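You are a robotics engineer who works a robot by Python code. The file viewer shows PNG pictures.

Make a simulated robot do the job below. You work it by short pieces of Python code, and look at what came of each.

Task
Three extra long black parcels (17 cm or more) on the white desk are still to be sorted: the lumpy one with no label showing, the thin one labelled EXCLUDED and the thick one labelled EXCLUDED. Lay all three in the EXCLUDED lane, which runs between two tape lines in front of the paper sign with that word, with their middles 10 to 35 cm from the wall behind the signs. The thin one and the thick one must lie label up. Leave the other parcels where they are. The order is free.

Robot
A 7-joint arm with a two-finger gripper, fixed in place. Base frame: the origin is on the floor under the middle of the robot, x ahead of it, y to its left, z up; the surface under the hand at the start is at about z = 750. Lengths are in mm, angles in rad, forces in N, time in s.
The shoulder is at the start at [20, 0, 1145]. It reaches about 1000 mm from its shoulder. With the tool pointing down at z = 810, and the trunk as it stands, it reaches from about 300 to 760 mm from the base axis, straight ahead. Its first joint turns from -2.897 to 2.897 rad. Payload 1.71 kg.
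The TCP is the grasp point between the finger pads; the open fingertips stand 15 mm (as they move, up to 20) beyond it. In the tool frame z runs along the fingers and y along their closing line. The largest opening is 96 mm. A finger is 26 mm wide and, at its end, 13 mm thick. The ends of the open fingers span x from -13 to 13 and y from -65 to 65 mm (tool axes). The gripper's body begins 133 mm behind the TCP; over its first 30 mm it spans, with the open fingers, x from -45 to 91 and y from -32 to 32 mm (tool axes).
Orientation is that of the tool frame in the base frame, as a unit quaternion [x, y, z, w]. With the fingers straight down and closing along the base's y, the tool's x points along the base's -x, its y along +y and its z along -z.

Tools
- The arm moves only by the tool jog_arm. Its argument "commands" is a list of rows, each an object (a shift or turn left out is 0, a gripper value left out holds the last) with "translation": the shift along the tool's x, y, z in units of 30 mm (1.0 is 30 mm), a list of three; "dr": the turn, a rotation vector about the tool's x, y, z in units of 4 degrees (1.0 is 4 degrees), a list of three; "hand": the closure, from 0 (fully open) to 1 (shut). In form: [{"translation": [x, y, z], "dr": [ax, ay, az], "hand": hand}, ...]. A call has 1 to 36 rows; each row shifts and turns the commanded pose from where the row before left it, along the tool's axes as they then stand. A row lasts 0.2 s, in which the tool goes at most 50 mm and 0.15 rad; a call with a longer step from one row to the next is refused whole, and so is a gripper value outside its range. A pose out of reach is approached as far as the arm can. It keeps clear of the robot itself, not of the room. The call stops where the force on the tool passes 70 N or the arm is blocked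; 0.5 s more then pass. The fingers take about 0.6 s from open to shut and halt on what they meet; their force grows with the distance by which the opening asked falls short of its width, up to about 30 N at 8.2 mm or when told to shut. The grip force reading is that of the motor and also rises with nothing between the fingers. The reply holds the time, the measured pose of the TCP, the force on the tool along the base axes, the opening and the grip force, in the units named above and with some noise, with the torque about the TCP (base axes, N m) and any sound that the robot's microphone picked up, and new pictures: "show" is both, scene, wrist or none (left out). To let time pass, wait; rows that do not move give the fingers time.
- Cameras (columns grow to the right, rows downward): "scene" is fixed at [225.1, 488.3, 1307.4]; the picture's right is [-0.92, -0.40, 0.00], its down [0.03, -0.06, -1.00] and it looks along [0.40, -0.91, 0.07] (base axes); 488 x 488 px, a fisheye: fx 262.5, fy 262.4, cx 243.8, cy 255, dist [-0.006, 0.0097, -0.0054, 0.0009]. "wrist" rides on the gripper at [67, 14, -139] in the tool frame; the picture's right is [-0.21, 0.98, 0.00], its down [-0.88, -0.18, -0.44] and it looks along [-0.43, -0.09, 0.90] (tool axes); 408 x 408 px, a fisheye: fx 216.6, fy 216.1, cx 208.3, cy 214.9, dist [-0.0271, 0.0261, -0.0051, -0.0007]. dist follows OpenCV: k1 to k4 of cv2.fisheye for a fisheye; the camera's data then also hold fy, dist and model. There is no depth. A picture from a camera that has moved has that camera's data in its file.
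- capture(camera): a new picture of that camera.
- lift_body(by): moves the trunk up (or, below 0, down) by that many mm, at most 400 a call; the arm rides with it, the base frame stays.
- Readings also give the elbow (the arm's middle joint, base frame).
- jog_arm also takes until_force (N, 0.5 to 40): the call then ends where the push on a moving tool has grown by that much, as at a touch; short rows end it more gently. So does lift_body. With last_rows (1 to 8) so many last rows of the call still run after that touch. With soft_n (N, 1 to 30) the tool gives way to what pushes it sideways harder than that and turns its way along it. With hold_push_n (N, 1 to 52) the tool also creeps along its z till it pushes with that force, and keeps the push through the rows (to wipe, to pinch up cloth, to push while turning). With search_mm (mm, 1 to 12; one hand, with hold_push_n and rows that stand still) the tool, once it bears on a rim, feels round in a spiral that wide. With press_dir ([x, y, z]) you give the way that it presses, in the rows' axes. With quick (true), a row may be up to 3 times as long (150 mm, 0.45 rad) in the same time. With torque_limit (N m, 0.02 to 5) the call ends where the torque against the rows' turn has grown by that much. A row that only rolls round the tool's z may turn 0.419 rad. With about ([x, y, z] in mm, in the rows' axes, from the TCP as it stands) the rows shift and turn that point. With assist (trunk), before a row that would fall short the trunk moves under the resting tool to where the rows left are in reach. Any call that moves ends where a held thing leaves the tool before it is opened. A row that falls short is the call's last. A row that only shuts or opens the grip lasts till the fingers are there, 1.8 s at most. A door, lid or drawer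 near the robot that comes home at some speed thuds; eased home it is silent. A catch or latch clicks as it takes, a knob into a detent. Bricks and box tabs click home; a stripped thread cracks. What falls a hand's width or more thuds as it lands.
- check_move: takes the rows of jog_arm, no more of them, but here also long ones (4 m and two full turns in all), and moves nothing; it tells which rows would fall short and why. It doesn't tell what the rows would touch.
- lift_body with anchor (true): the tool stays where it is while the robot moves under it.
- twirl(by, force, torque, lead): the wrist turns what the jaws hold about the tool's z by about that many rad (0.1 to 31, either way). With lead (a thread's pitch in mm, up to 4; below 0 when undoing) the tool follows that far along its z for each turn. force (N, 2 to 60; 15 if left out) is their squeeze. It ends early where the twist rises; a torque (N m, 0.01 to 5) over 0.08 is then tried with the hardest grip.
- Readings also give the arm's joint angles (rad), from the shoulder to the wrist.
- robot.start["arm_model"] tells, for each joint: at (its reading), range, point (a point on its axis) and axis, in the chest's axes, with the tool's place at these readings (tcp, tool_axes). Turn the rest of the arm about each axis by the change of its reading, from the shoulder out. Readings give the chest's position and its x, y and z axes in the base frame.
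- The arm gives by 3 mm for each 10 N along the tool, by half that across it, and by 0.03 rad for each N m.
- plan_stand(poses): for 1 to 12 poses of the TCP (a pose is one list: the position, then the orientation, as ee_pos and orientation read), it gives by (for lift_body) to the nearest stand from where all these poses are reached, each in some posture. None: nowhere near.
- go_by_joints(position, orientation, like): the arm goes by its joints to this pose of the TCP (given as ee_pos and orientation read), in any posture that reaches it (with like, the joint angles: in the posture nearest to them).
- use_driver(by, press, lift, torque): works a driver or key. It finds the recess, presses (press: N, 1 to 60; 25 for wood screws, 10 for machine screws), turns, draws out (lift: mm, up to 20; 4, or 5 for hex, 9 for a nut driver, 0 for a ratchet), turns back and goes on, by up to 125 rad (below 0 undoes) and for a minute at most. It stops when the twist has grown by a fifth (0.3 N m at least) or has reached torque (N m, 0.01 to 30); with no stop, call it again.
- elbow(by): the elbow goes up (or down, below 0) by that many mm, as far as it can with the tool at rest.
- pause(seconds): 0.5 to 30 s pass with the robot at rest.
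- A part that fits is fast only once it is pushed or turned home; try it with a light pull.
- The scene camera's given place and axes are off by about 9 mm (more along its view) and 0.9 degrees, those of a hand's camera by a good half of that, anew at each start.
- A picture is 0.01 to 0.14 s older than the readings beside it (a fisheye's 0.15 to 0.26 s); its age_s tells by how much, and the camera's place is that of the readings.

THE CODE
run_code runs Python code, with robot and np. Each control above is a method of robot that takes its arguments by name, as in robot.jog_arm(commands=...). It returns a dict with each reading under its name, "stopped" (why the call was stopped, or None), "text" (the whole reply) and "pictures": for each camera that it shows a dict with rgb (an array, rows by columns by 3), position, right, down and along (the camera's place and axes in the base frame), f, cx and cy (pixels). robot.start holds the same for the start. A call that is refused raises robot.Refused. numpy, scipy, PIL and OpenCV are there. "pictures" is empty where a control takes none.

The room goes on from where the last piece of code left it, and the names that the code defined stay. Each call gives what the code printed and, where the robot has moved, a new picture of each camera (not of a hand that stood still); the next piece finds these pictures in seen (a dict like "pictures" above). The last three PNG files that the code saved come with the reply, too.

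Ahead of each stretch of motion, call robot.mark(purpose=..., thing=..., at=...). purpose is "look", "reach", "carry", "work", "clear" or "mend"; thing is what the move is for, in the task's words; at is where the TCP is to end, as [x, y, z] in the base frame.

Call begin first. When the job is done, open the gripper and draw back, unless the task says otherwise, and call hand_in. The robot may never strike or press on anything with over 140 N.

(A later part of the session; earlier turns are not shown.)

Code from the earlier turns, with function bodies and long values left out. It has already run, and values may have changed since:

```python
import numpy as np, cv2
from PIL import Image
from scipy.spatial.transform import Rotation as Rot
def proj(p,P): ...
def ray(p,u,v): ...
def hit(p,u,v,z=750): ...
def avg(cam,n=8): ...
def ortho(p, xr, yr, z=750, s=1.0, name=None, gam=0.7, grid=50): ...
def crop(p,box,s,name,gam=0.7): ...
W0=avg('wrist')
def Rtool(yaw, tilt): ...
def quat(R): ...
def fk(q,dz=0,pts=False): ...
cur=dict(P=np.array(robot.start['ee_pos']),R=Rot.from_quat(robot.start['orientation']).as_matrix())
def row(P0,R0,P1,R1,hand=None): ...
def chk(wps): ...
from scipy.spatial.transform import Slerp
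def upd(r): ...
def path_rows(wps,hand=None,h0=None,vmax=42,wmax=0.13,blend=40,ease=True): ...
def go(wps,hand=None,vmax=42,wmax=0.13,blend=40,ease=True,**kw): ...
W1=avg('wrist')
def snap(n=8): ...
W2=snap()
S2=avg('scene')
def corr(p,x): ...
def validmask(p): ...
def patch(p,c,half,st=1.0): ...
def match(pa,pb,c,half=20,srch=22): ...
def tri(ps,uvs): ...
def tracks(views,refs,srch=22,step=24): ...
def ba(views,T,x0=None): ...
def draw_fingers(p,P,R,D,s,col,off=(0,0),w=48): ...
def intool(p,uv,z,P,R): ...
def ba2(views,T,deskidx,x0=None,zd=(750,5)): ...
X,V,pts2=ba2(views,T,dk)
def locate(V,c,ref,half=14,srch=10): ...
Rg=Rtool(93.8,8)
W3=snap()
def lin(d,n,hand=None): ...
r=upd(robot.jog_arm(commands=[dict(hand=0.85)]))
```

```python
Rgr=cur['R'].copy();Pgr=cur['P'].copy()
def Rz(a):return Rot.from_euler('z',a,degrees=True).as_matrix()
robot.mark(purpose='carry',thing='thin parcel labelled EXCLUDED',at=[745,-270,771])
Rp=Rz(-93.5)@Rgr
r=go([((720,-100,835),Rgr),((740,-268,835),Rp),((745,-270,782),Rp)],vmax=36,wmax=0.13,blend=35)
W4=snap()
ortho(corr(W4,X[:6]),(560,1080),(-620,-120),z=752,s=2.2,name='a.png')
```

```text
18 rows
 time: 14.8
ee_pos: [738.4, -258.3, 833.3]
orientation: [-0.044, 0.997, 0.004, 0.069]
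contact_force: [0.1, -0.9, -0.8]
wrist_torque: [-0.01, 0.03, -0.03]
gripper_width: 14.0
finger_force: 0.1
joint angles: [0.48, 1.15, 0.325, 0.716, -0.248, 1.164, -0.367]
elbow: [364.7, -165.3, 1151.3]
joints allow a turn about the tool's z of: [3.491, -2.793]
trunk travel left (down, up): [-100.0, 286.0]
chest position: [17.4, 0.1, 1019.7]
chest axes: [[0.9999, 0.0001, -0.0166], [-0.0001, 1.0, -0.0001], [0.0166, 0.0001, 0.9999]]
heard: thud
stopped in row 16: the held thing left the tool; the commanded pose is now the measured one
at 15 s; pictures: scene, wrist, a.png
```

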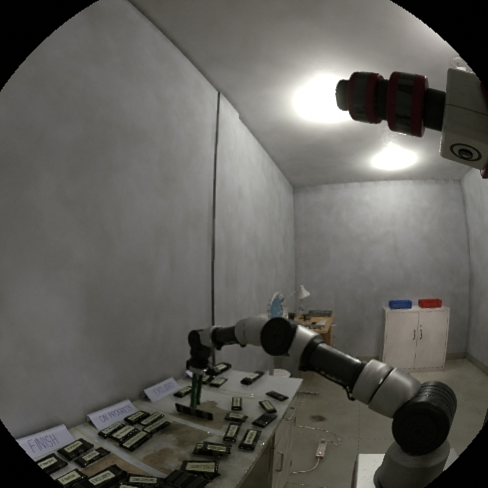

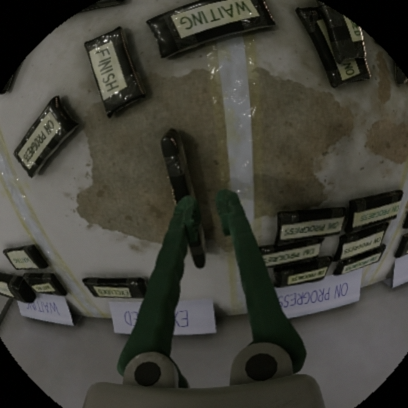

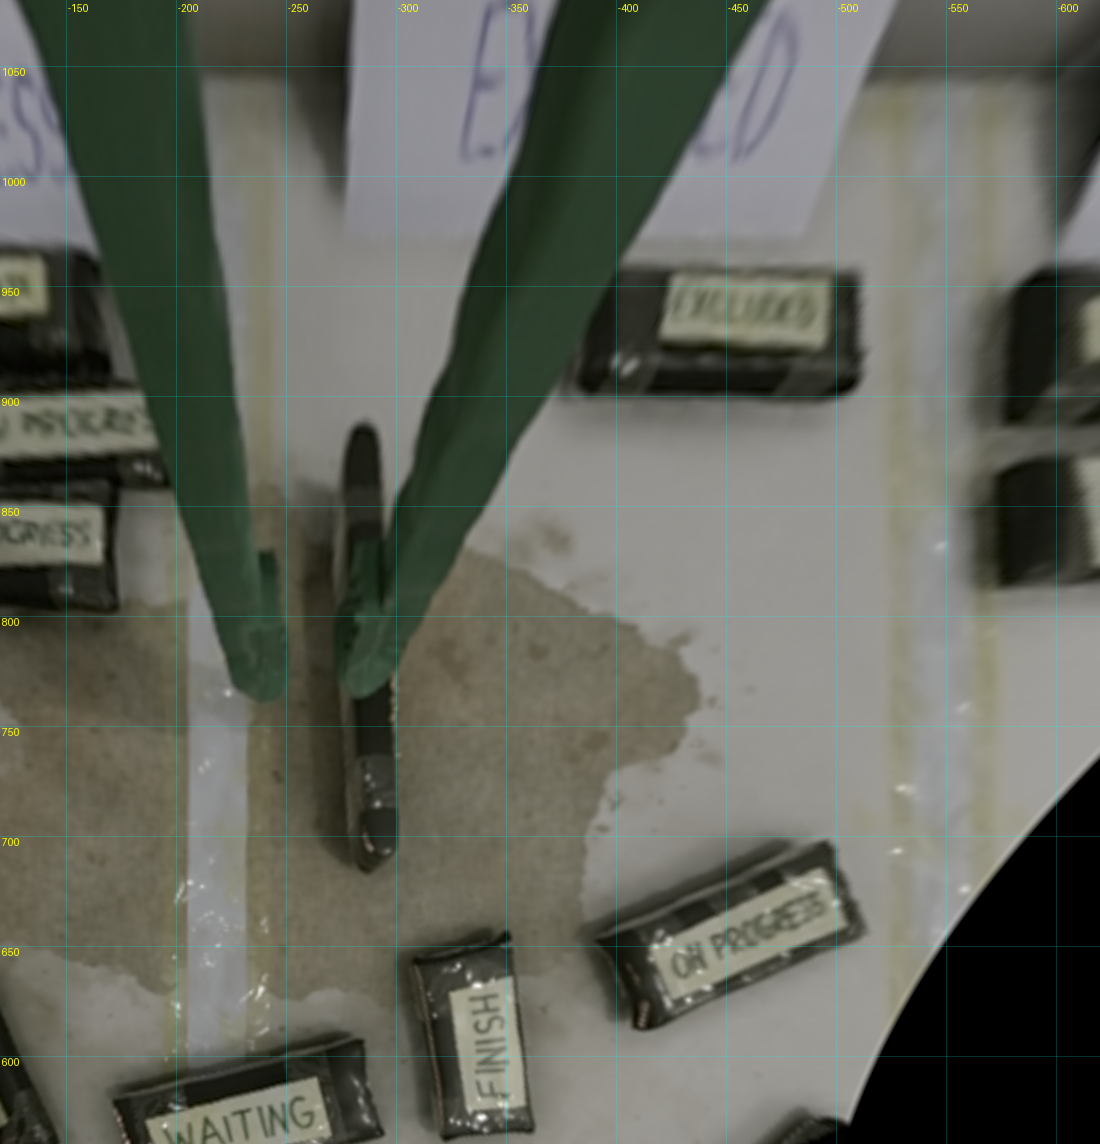

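```python
S4=avg('scene',12)
crop(S4,(165,385,225,430),18,'a.png',0.6)
crop(W4,(140,115,250,280),7,'b.png',0.5)
w=corr(W4,X[:6]);s=corr(S4,X[6:12])
crop(S2,(150,385,205,425),24,'c.png',0.5)
```

```text
at 15 s; pictures: a.png, b.png, c.png
```

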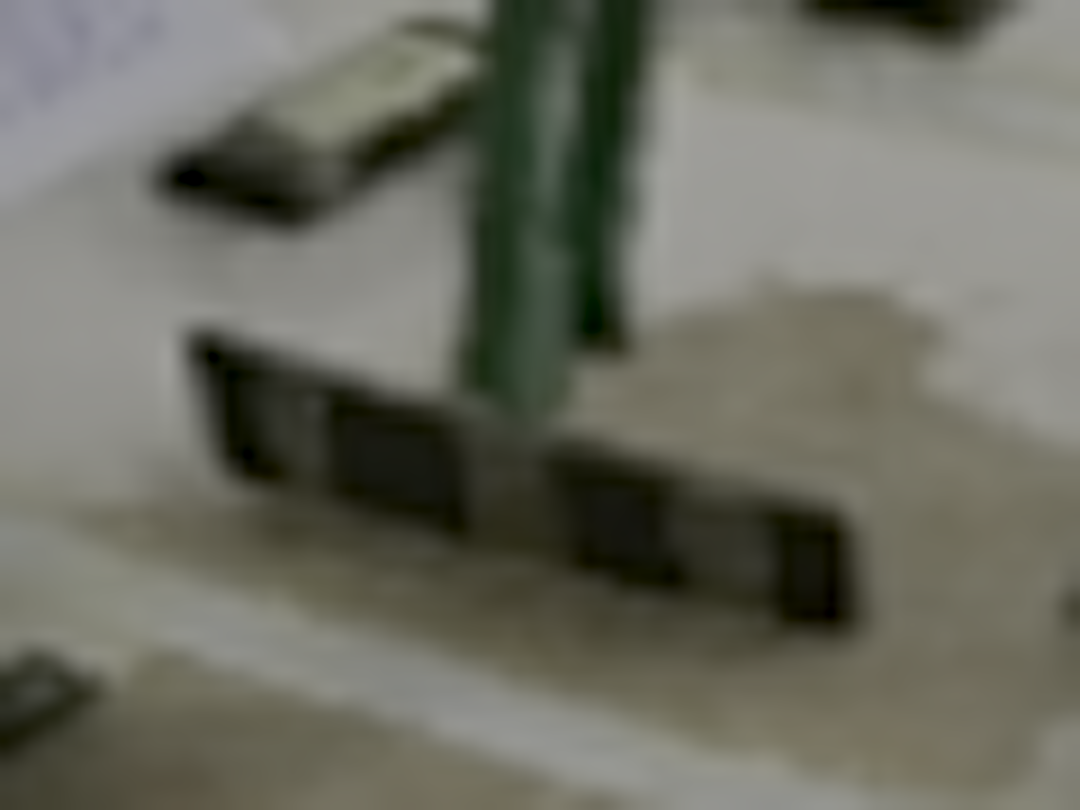

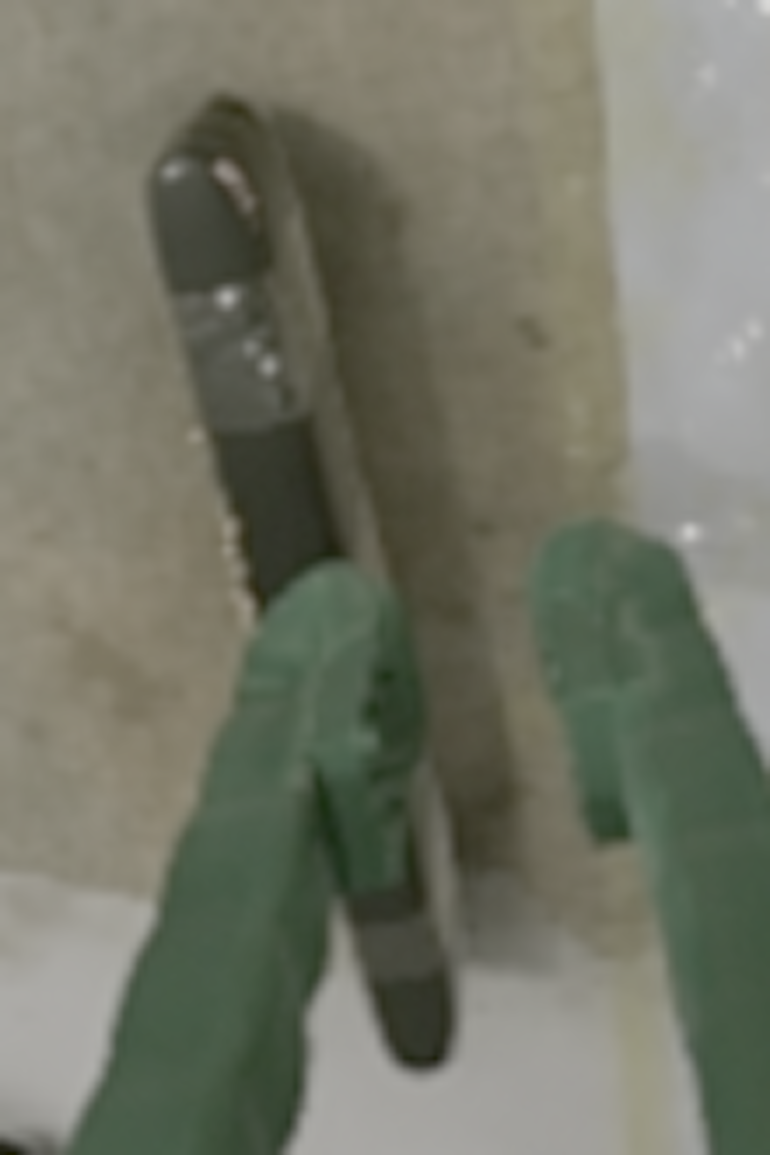

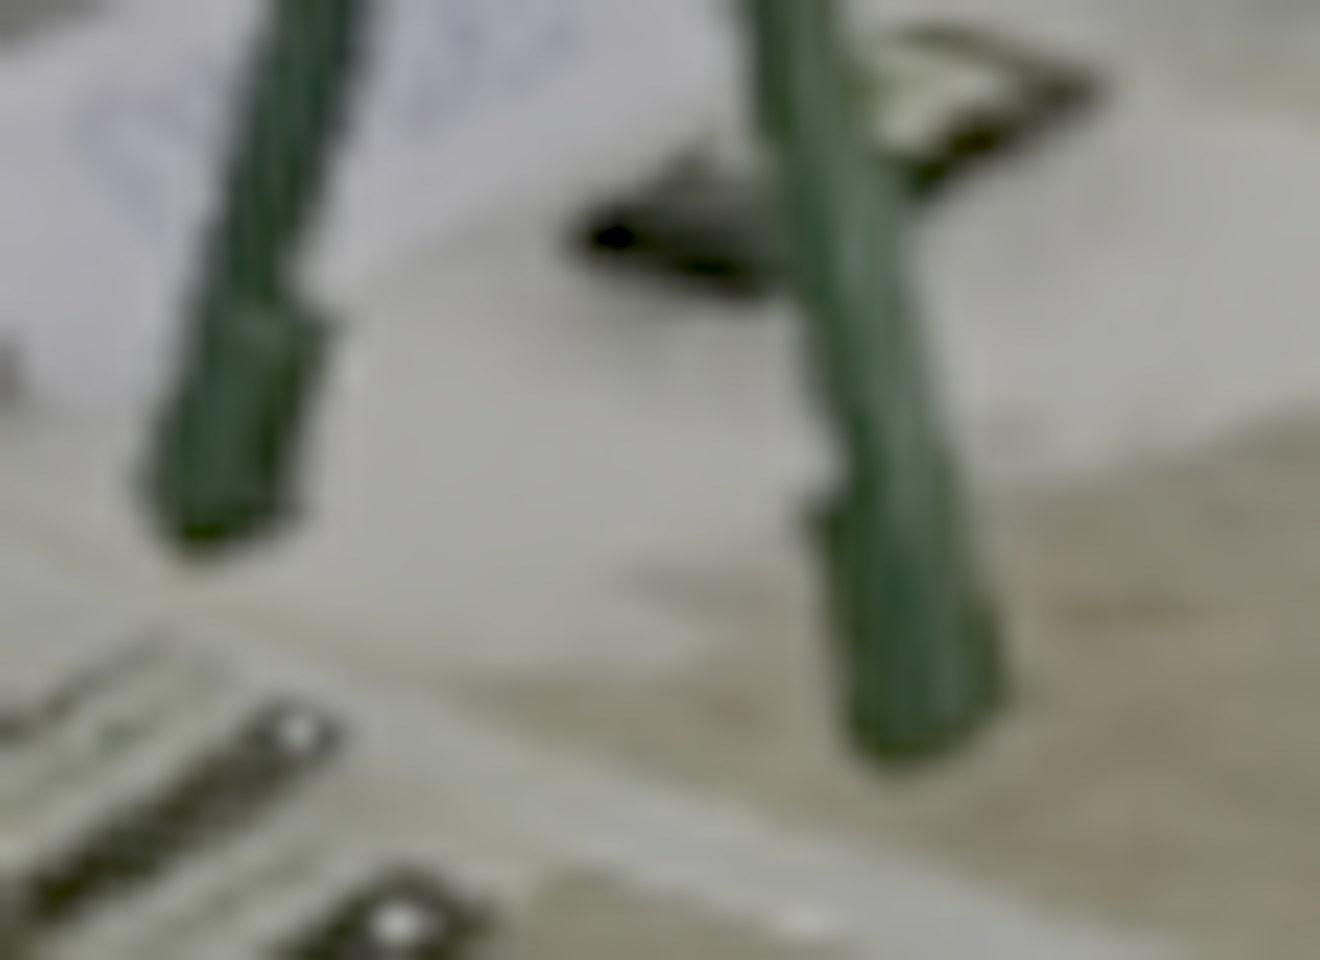

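```python
ims=[ortho(w,(660,900),(-340,-200),z=z,s=4,grid=20,gam=0.5) for z in(752,780)]
I=Image.new('RGB',(1120,960))
for i,m in enumerate(ims):I.paste(m,(560*i,0))
I.save('a.png')
for uv in[(190,330),(850,510),(852,630),(240,478)]:
    d=ray(s,*(np.array(uv)/18+[165,385]-0.5));print(s['position']+d*(-278-s['position'][1])/d[1])
print(chk([((765,-268,795),Rtool(2,16)),((765,-240,793),Rtool(2,16))]))
```

```text
[ 850.83387372 -278.          784.77219744]
[ 679.14931226 -278.          787.74128302]
[ 680.13964799 -278.          756.45743479]
[ 840.21960681 -278.          747.95827172]
every row is in reach
at 15 s; pictures: scene, wrist, a.png
```

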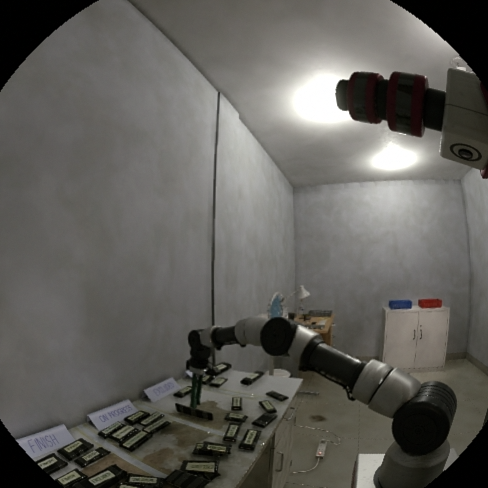

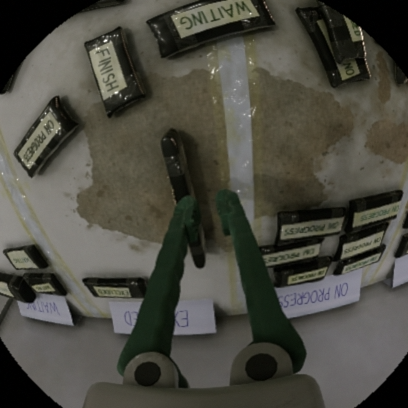

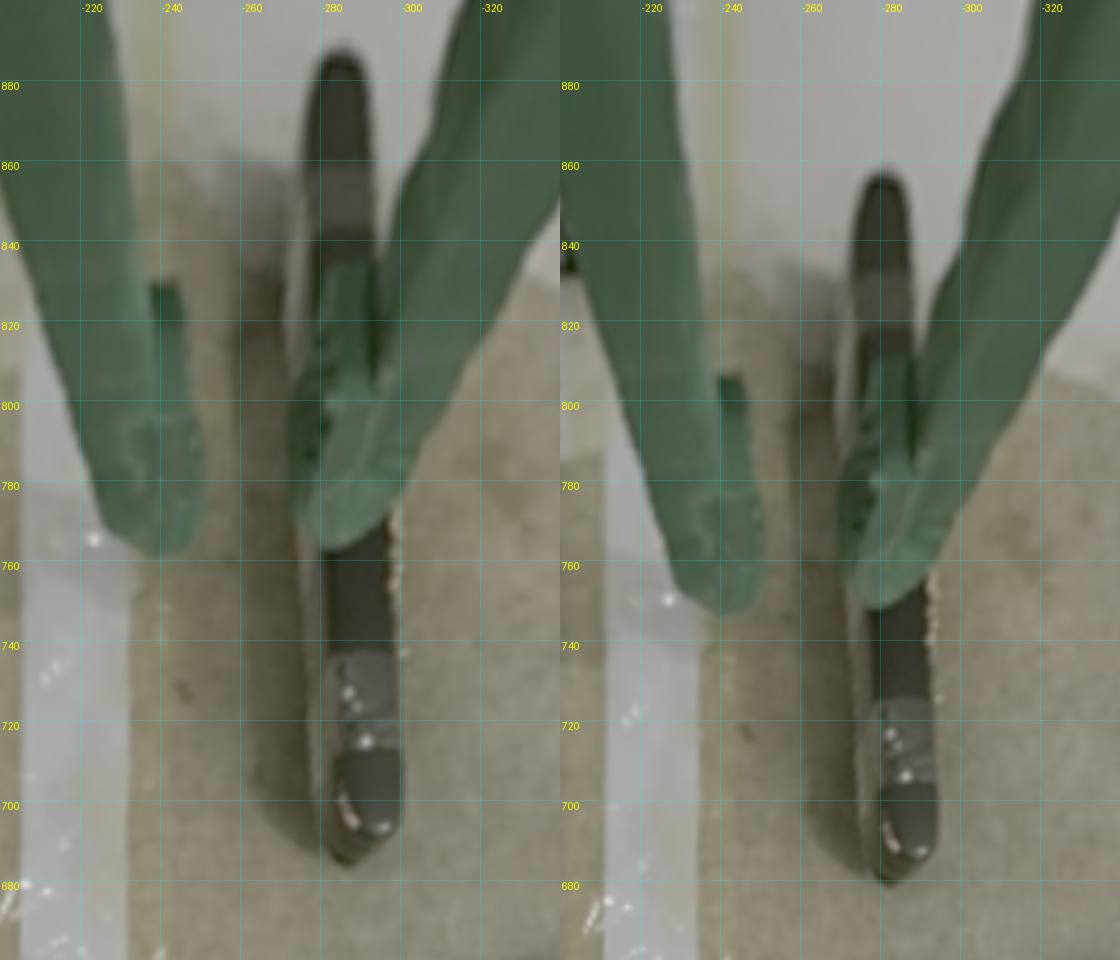

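```python
robot.mark(purpose='mend',thing='thin parcel labelled EXCLUDED',at=[763,-237,792])
Rm=Rtool(2,15)
r=go([((762,-265,822),Rm),((764,-265,792),Rm)],hand=0.27,vmax=12,wmax=0.05,blend=12)
if r and r['stopped'] is None and abs(r['contact_force'][2])<3:
    r=go([((763,-237,792),Rm)],vmax=5,ease=False)
W5=snap();w=corr(W5,X[:6])
ortho(w,(640,900),(-400,-160),z=763,s=4,grid=20,name='a.png')
```

```text
7 rows
 time: 17.2
ee_pos: [763.2, -266.1, 792.3]
orientation: [-0.017, 0.991, 0.001, 0.13]
contact_force: [-0.1, -0.8, -0.1]
wrist_torque: [-0.01, 0.02, -0.02]
gripper_width: 70.4
finger_force: 0.1
joint angles: [0.501, 1.183, 0.33, 0.791, -0.23, 0.941, -0.333]
elbow: [363.5, -175.4, 1140.6]
joints allow a turn about the tool's z of: [3.665, -2.793]
trunk travel left (down, up): [-100.0, 286.0]
chest position: [17.5, 0.1, 1019.6]
chest axes: [[0.9999, 0.0, -0.0166], [0.0, 1.0, 0.0], [0.0166, 0.0, 0.9999]]
6 rows
 time: 18.8
ee_pos: [765.3, -237.7, 791.8]
orientation: [-0.017, 0.991, 0.003, 0.134]
contact_force: [0.3, -0.4, 0.1]
wrist_torque: [0.01, -0.01, 0.02]
gripper_width: 70.4
finger_force: 0.1
joint angles: [0.473, 1.143, 0.319, 0.883, -0.23, 0.88, -0.284]
elbow: [366.6, -164.2, 1150.9]
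joints allow a turn about the tool's z of: [3.665, -2.967]
trunk travel left (down, up): [-100.0, 286.0]
chest position: [17.6, 0.0, 1019.6]
chest axes: [[0.9999, 0.0, -0.0168], [0.0, 1.0, 0.0001], [0.0168, -0.0001, 0.9999]]
at 19 s; pictures: scene, wrist, a.png
```

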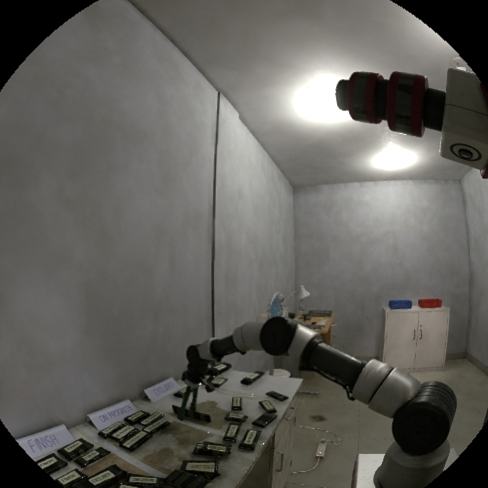

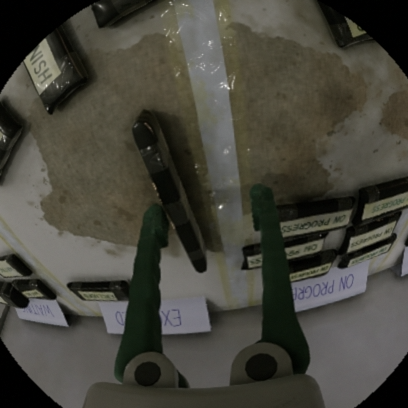

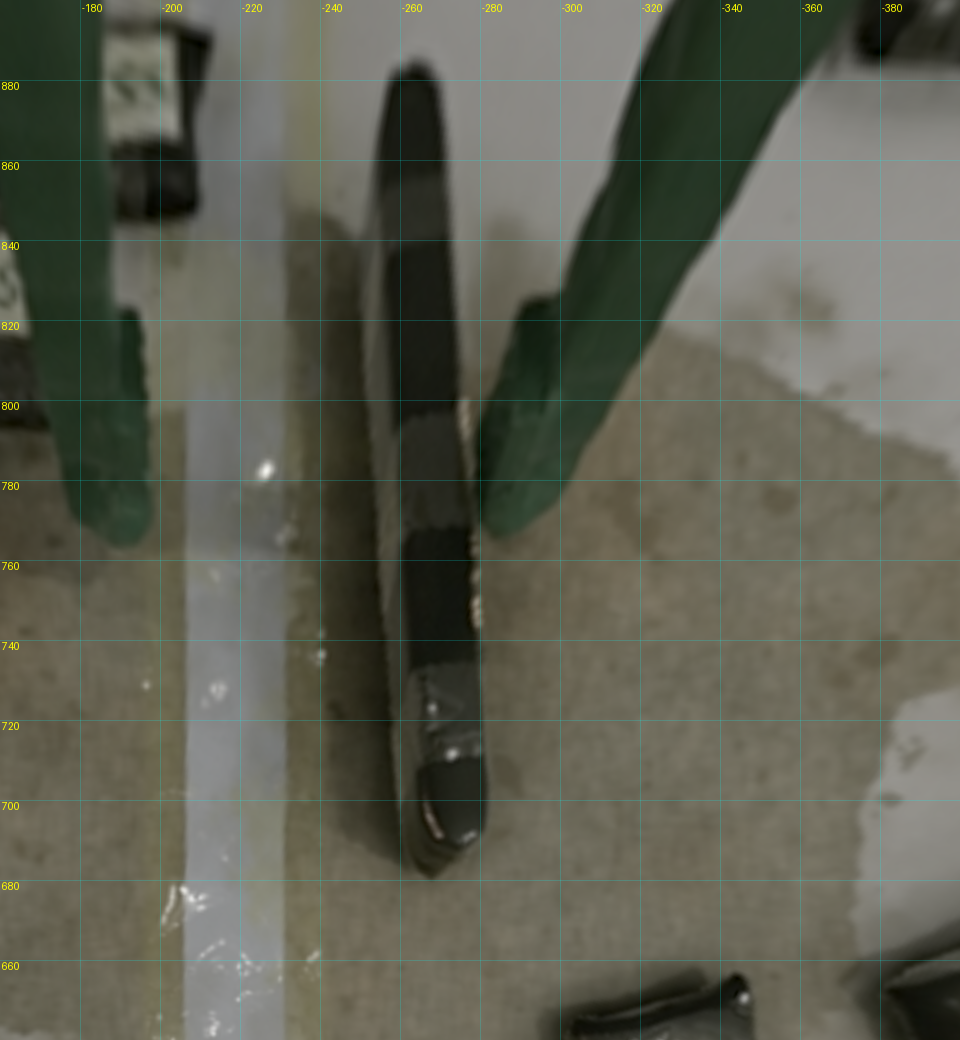

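```python
print([np.round(hit(w,*proj(w,[x,y,763]),z=780),1) for x,y in[(690,-273),(780,-267.5),(884,-263.5)]])
robot.mark(purpose='mend',thing='thin parcel labelled EXCLUDED',at=[764,-263,783])
rows=path_rows([((764,-263,783),Rtool(3,15))],vmax=10,ease=False)
for i,a in enumerate(rows):a['hand']=0.27+(0.68-0.27)*(i+1)/len(rows)
rows.append(dict(hand=1.0))
r=upd(robot.jog_arm(commands=rows));print(r['text'])
W6=snap();crop(W6,(110,60,310,300),5,'a.png',0.6)
```

```text
[array([ 686.1, -267.8,  780. ]), array([ 766.3, -262.9,  780. ]), array([ 858.9, -259.4,  780. ])]
time: 20.2
ee_pos: [763.5, -264.2, 783.9]
orientation: [-0.025, 0.991, 0.006, 0.128]
contact_force: [0.1, 0.0, 0.4]
wrist_torque: [-0.01, -0.01, 0.01]
gripper_width: 17.7
finger_force: 30.2
joint angles: [0.499, 1.197, 0.33, 0.789, -0.227, 0.934, -0.349]
elbow: [365.6, -175.3, 1132.4]
joints allow a turn about the tool's z of: [3.665, -2.793]
trunk travel left (down, up): [-100.0, 286.0]
chest position: [17.6, 0.1, 1019.6]
chest axes: [[0.9999, 0.0, -0.0167], [0.0, 1.0, 0.0], [0.0167, 0.0, 0.9999]]
at 20 s; pictures: scene, wrist, a.png
```

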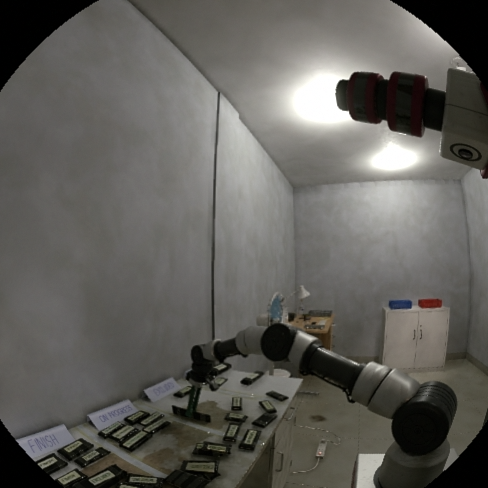

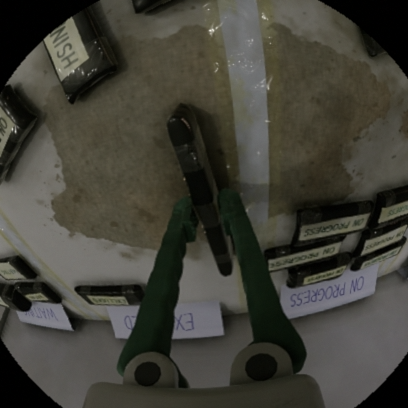

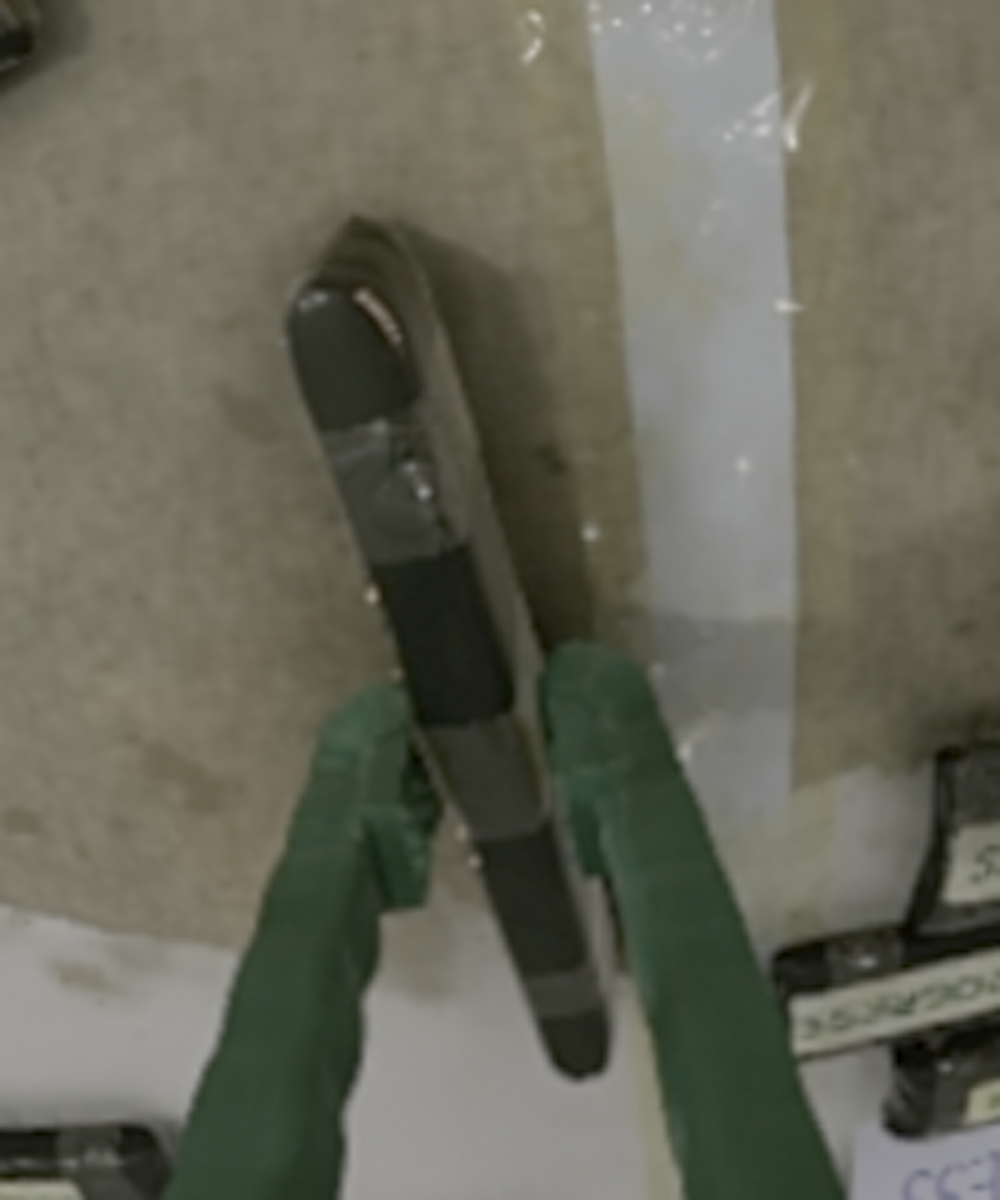

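```python
piv=np.array([769,-255,750.]);P0=cur['P'].copy();R0=cur['R'].copy()
def rolled(th,pv,yaw):
    M=Rz(yaw)@Rot.from_euler('x',-th,degrees=True).as_matrix()@Rz(-3)
    return (np.array(pv)+M@(P0-piv),M@R0)
wps=[rolled(14,(766,-259,760),2),rolled(35,(762,-268,760),1),rolled(52,(758,-275,757),0)]
print(wps[-1][0])
robot.mark(purpose='mend',thing='thin parcel labelled EXCLUDED',at=np.round(wps[-1][0]).tolist())
r=go(wps,wmax=0.12)
W7=snap();S7=avg('scene');crop(W7,(110,60,310,300),4,'a.png',0.6);crop(S7,(140,370,230,440),12,'b.png',0.6)
```

```text
[ 752.02604676 -253.76554182  784.88386036]
10 rows
 time: 22.7
ee_pos: [753.0, -251.5, 783.5]
orientation: [-0.053, 0.891, -0.436, 0.117]
contact_force: [0.1, 0.0, -0.6]
wrist_torque: [-0.01, 0.03, 0.03]
gripper_width: 17.3
finger_force: 29.8
joint angles: [-0.176, 1.211, -0.527, 1.185, -0.738, 0.62, 0.517]
elbow: [405.4, 50.2, 1130.3]
joints allow a turn about the tool's z of: [3.491, -3.665]
trunk travel left (down, up): [-100.0, 286.0]
chest position: [17.5, -0.1, 1019.7]
chest axes: [[0.9999, 0.0, -0.0166], [0.0, 1.0, 0.0002], [0.0166, -0.0002, 0.9999]]
at 23 s; pictures: scene, wrist, a.png, b.png
```

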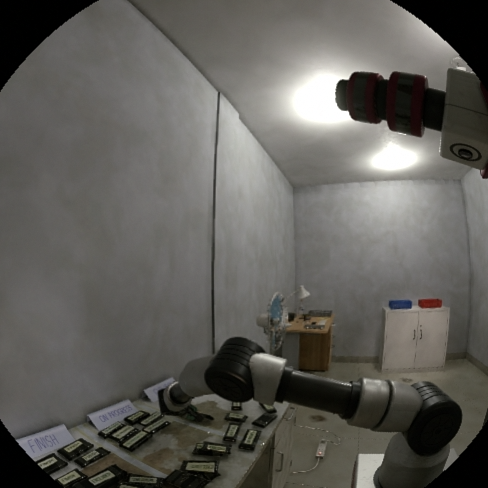

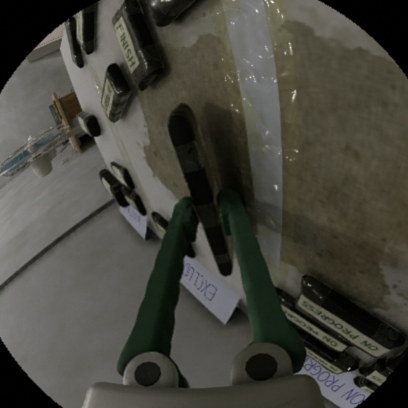

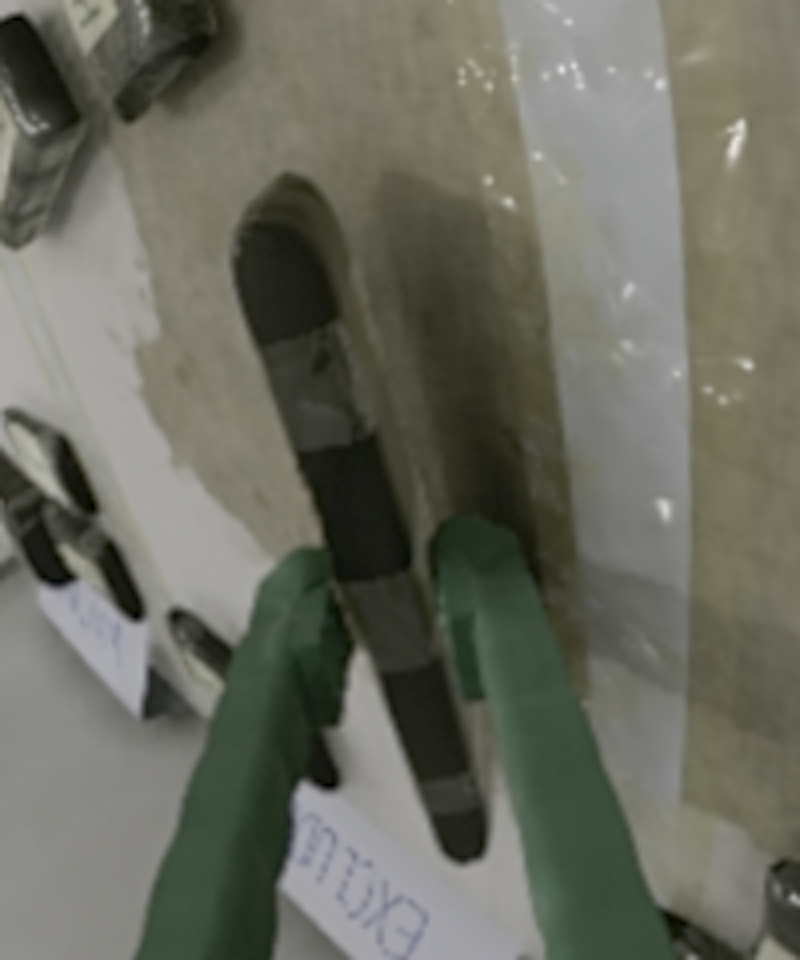

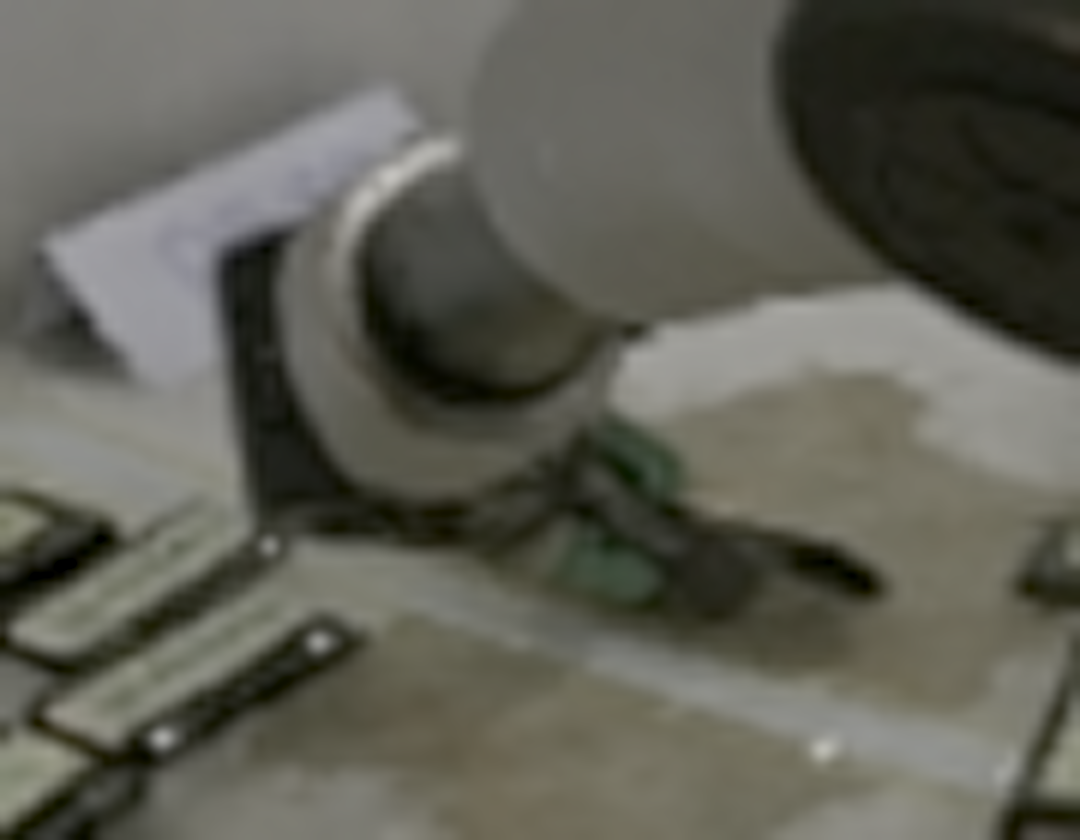

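```python
robot.mark(purpose='clear',thing='thin parcel labelled EXCLUDED',at=[748,-205,818])
rows=[dict(translation=[0,-3/30,0],hand=0.70),dict(hand=0.69)]+lin([-1,16,10],2)+lin([-4,32,22],2)
r=upd(robot.jog_arm(commands=rows));print(r['text'])
W8=snap();w=corr(W8,X[:6])
ortho(w,(640,900),(-400,-160),z=767,s=4,grid=20,name='a.png')
```

```text
time: 24.3
ee_pos: [747.0, -205.8, 817.3]
orientation: [-0.053, 0.892, -0.435, 0.115]
contact_force: [0.1, -0.4, 0.0]
wrist_torque: [0.0, 0.02, 0.0]
gripper_width: 30.0
finger_force: 0.1
joint angles: [-0.253, 1.131, -0.522, 1.246, -0.728, 0.679, 0.515]
elbow: [391.3, 77.0, 1159.9]
joints allow a turn about the tool's z of: [3.491, -3.665]
trunk travel left (down, up): [-100.0, 286.0]
chest position: [17.8, -0.1, 1019.6]
chest axes: [[0.9999, 0.0, -0.0169], [0.0, 1.0, 0.0002], [0.0169, -0.0002, 0.9999]]
at 24 s; pictures: scene, wrist, a.png
```

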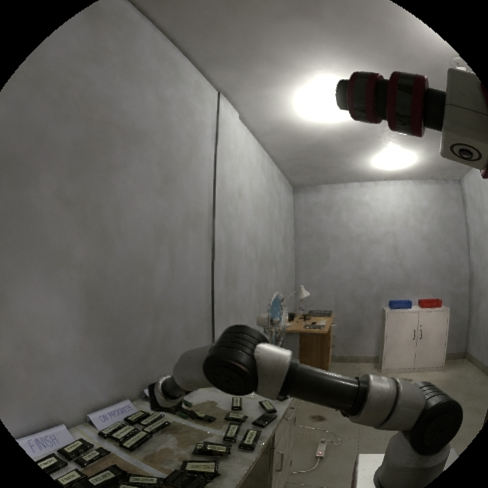

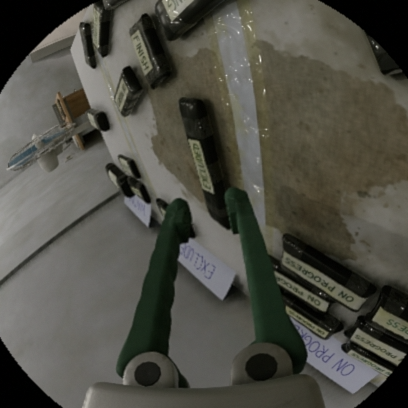

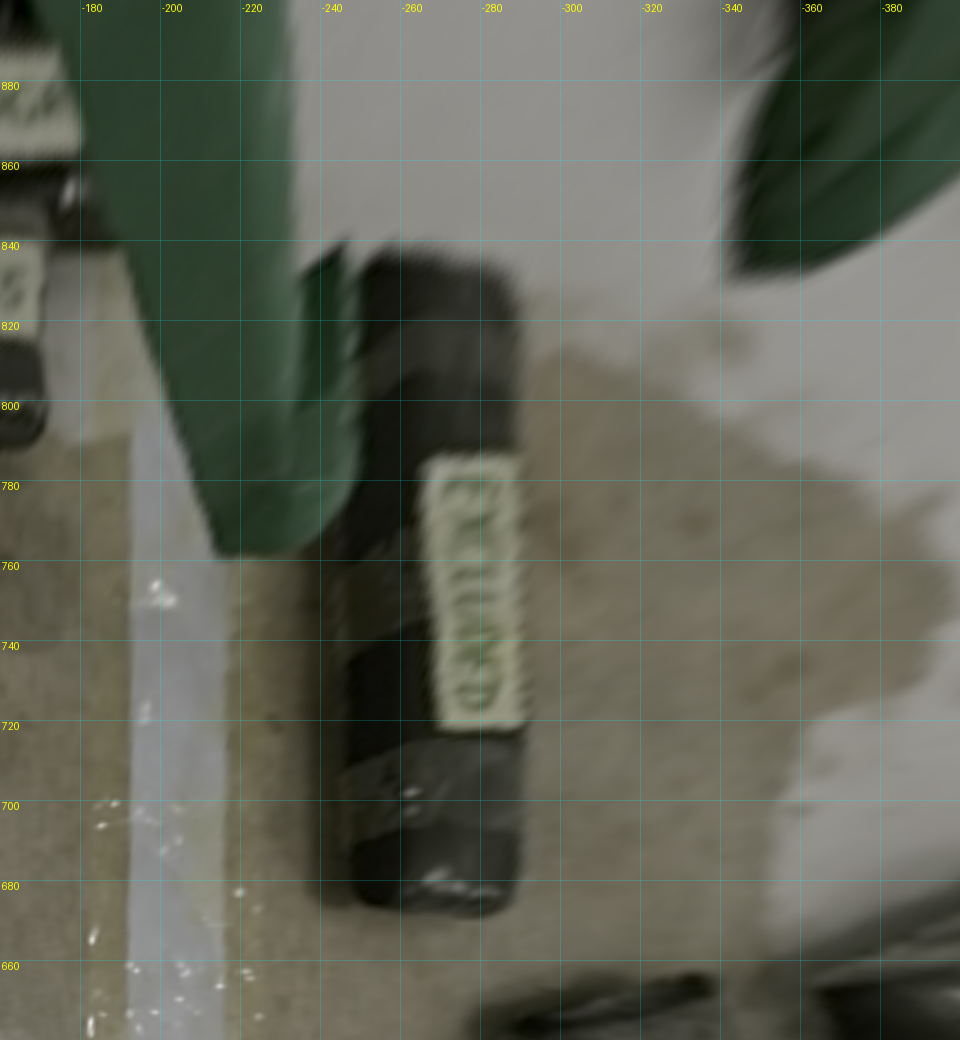

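```python
ims=[ortho(corr(v,X[:6]),(430,800),(20,370),z=775,s=2,grid=50,gam=0.55) for v in (W0,W1,W2,W3)]
I=Image.new('RGB',(1400,1480))
for i,m in enumerate(ims):I.paste(m,(700*(i%2),740*(i//2)))
I.save('a.png')
print(chk([((690,-80,885),Slerp([0,1],Rot.from_matrix([cur['R'],Rtool(62,15)]))(0.35).as_matrix()),((520,185,885),Rtool(62,15)),((530,200,772),Rtool(62,15))]))
```

```text
every row is in reach
at 24 s; pictures: scene, wrist, a.png
```

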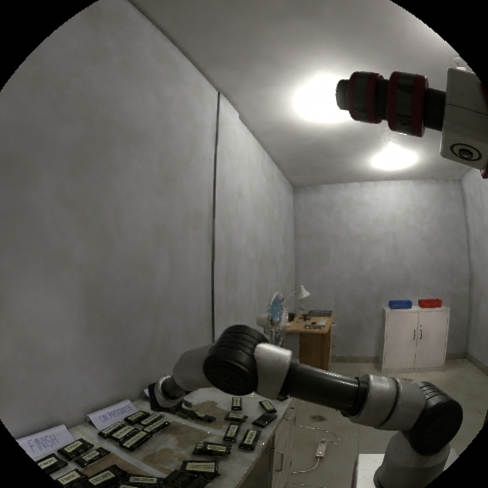

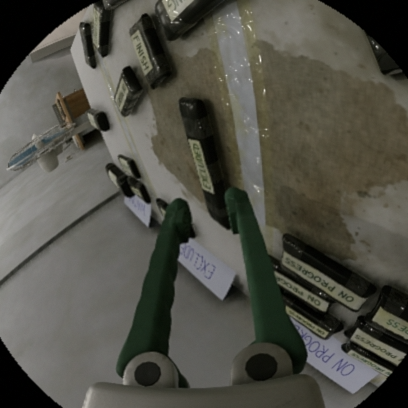

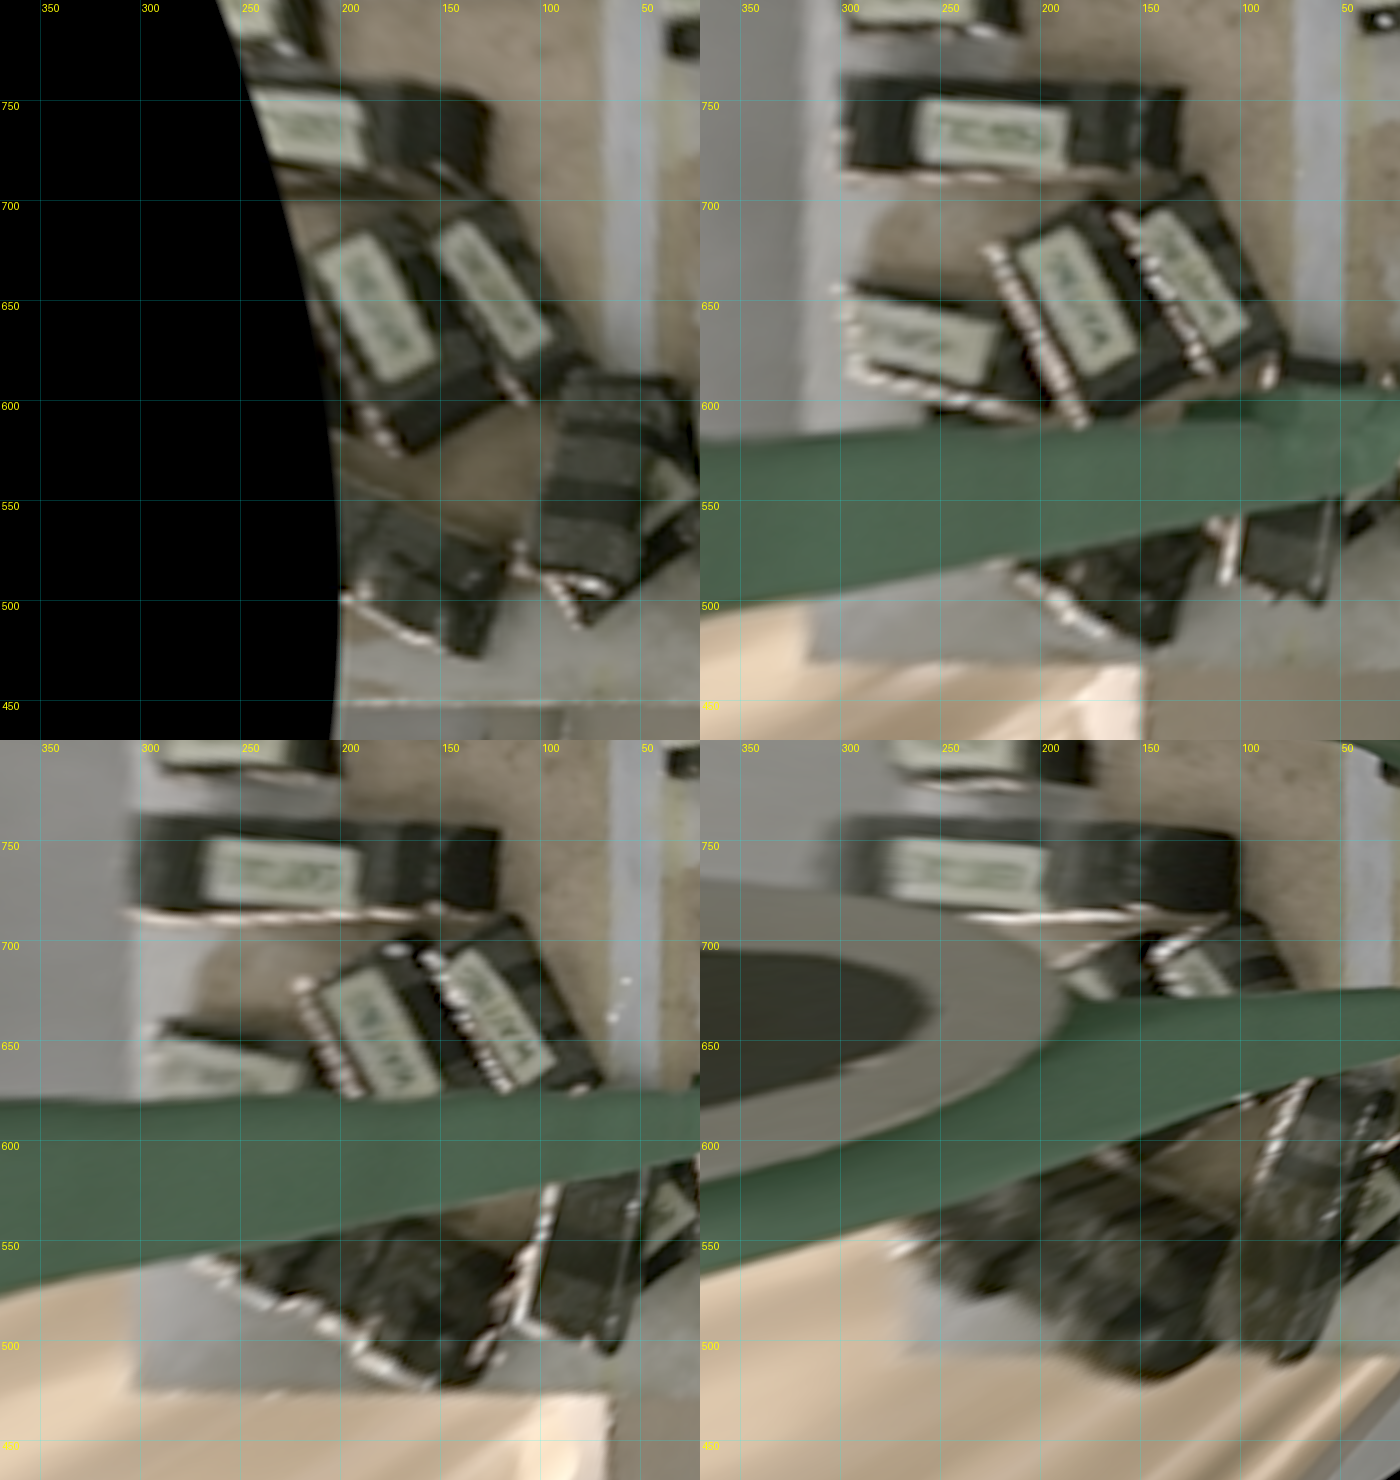

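```python
robot.mark(purpose='reach',thing='lumpy parcel with no label showing',at=[538,196,772])
Rl=Rtool(63,15)
r=go([((690,-90,880),Slerp([0,1],Rot.from_matrix([cur['R'],Rl]))(0.35).as_matrix()),((530,180,870),Rl)],hand=0.0,blend=60)
W9=snap();w=corr(W9,X[:6])
ortho(w,(430,830),(20,370),z=775,s=3,grid=20,gam=0.55,name='a.png');crop(W9,(0,0,408,408),3,'b.png',0.6)
```

```text
13 rows
 time: 27.3
ee_pos: [527.6, 178.7, 867.9]
orientation: [-0.521, 0.844, 0.065, 0.111]
contact_force: [-0.1, -0.5, -0.5]
wrist_torque: [0.04, -0.02, 0.03]
gripper_width: 96.1
finger_force: 0.0
joint angles: [0.192, 0.564, 0.595, 1.941, -0.255, 0.527, -0.602]
elbow: [262.8, -23.9, 1340.1]
joints allow a turn about the tool's z of: [4.712, -3.142]
trunk travel left (down, up): [-100.0, 286.0]
chest position: [17.5, 0.2, 1019.6]
chest axes: [[0.9999, 0.0, -0.0167], [0.0, 1.0, -0.0001], [0.0167, 0.0001, 0.9999]]
at 27 s; pictures: scene, wrist, a.png, b.png
```

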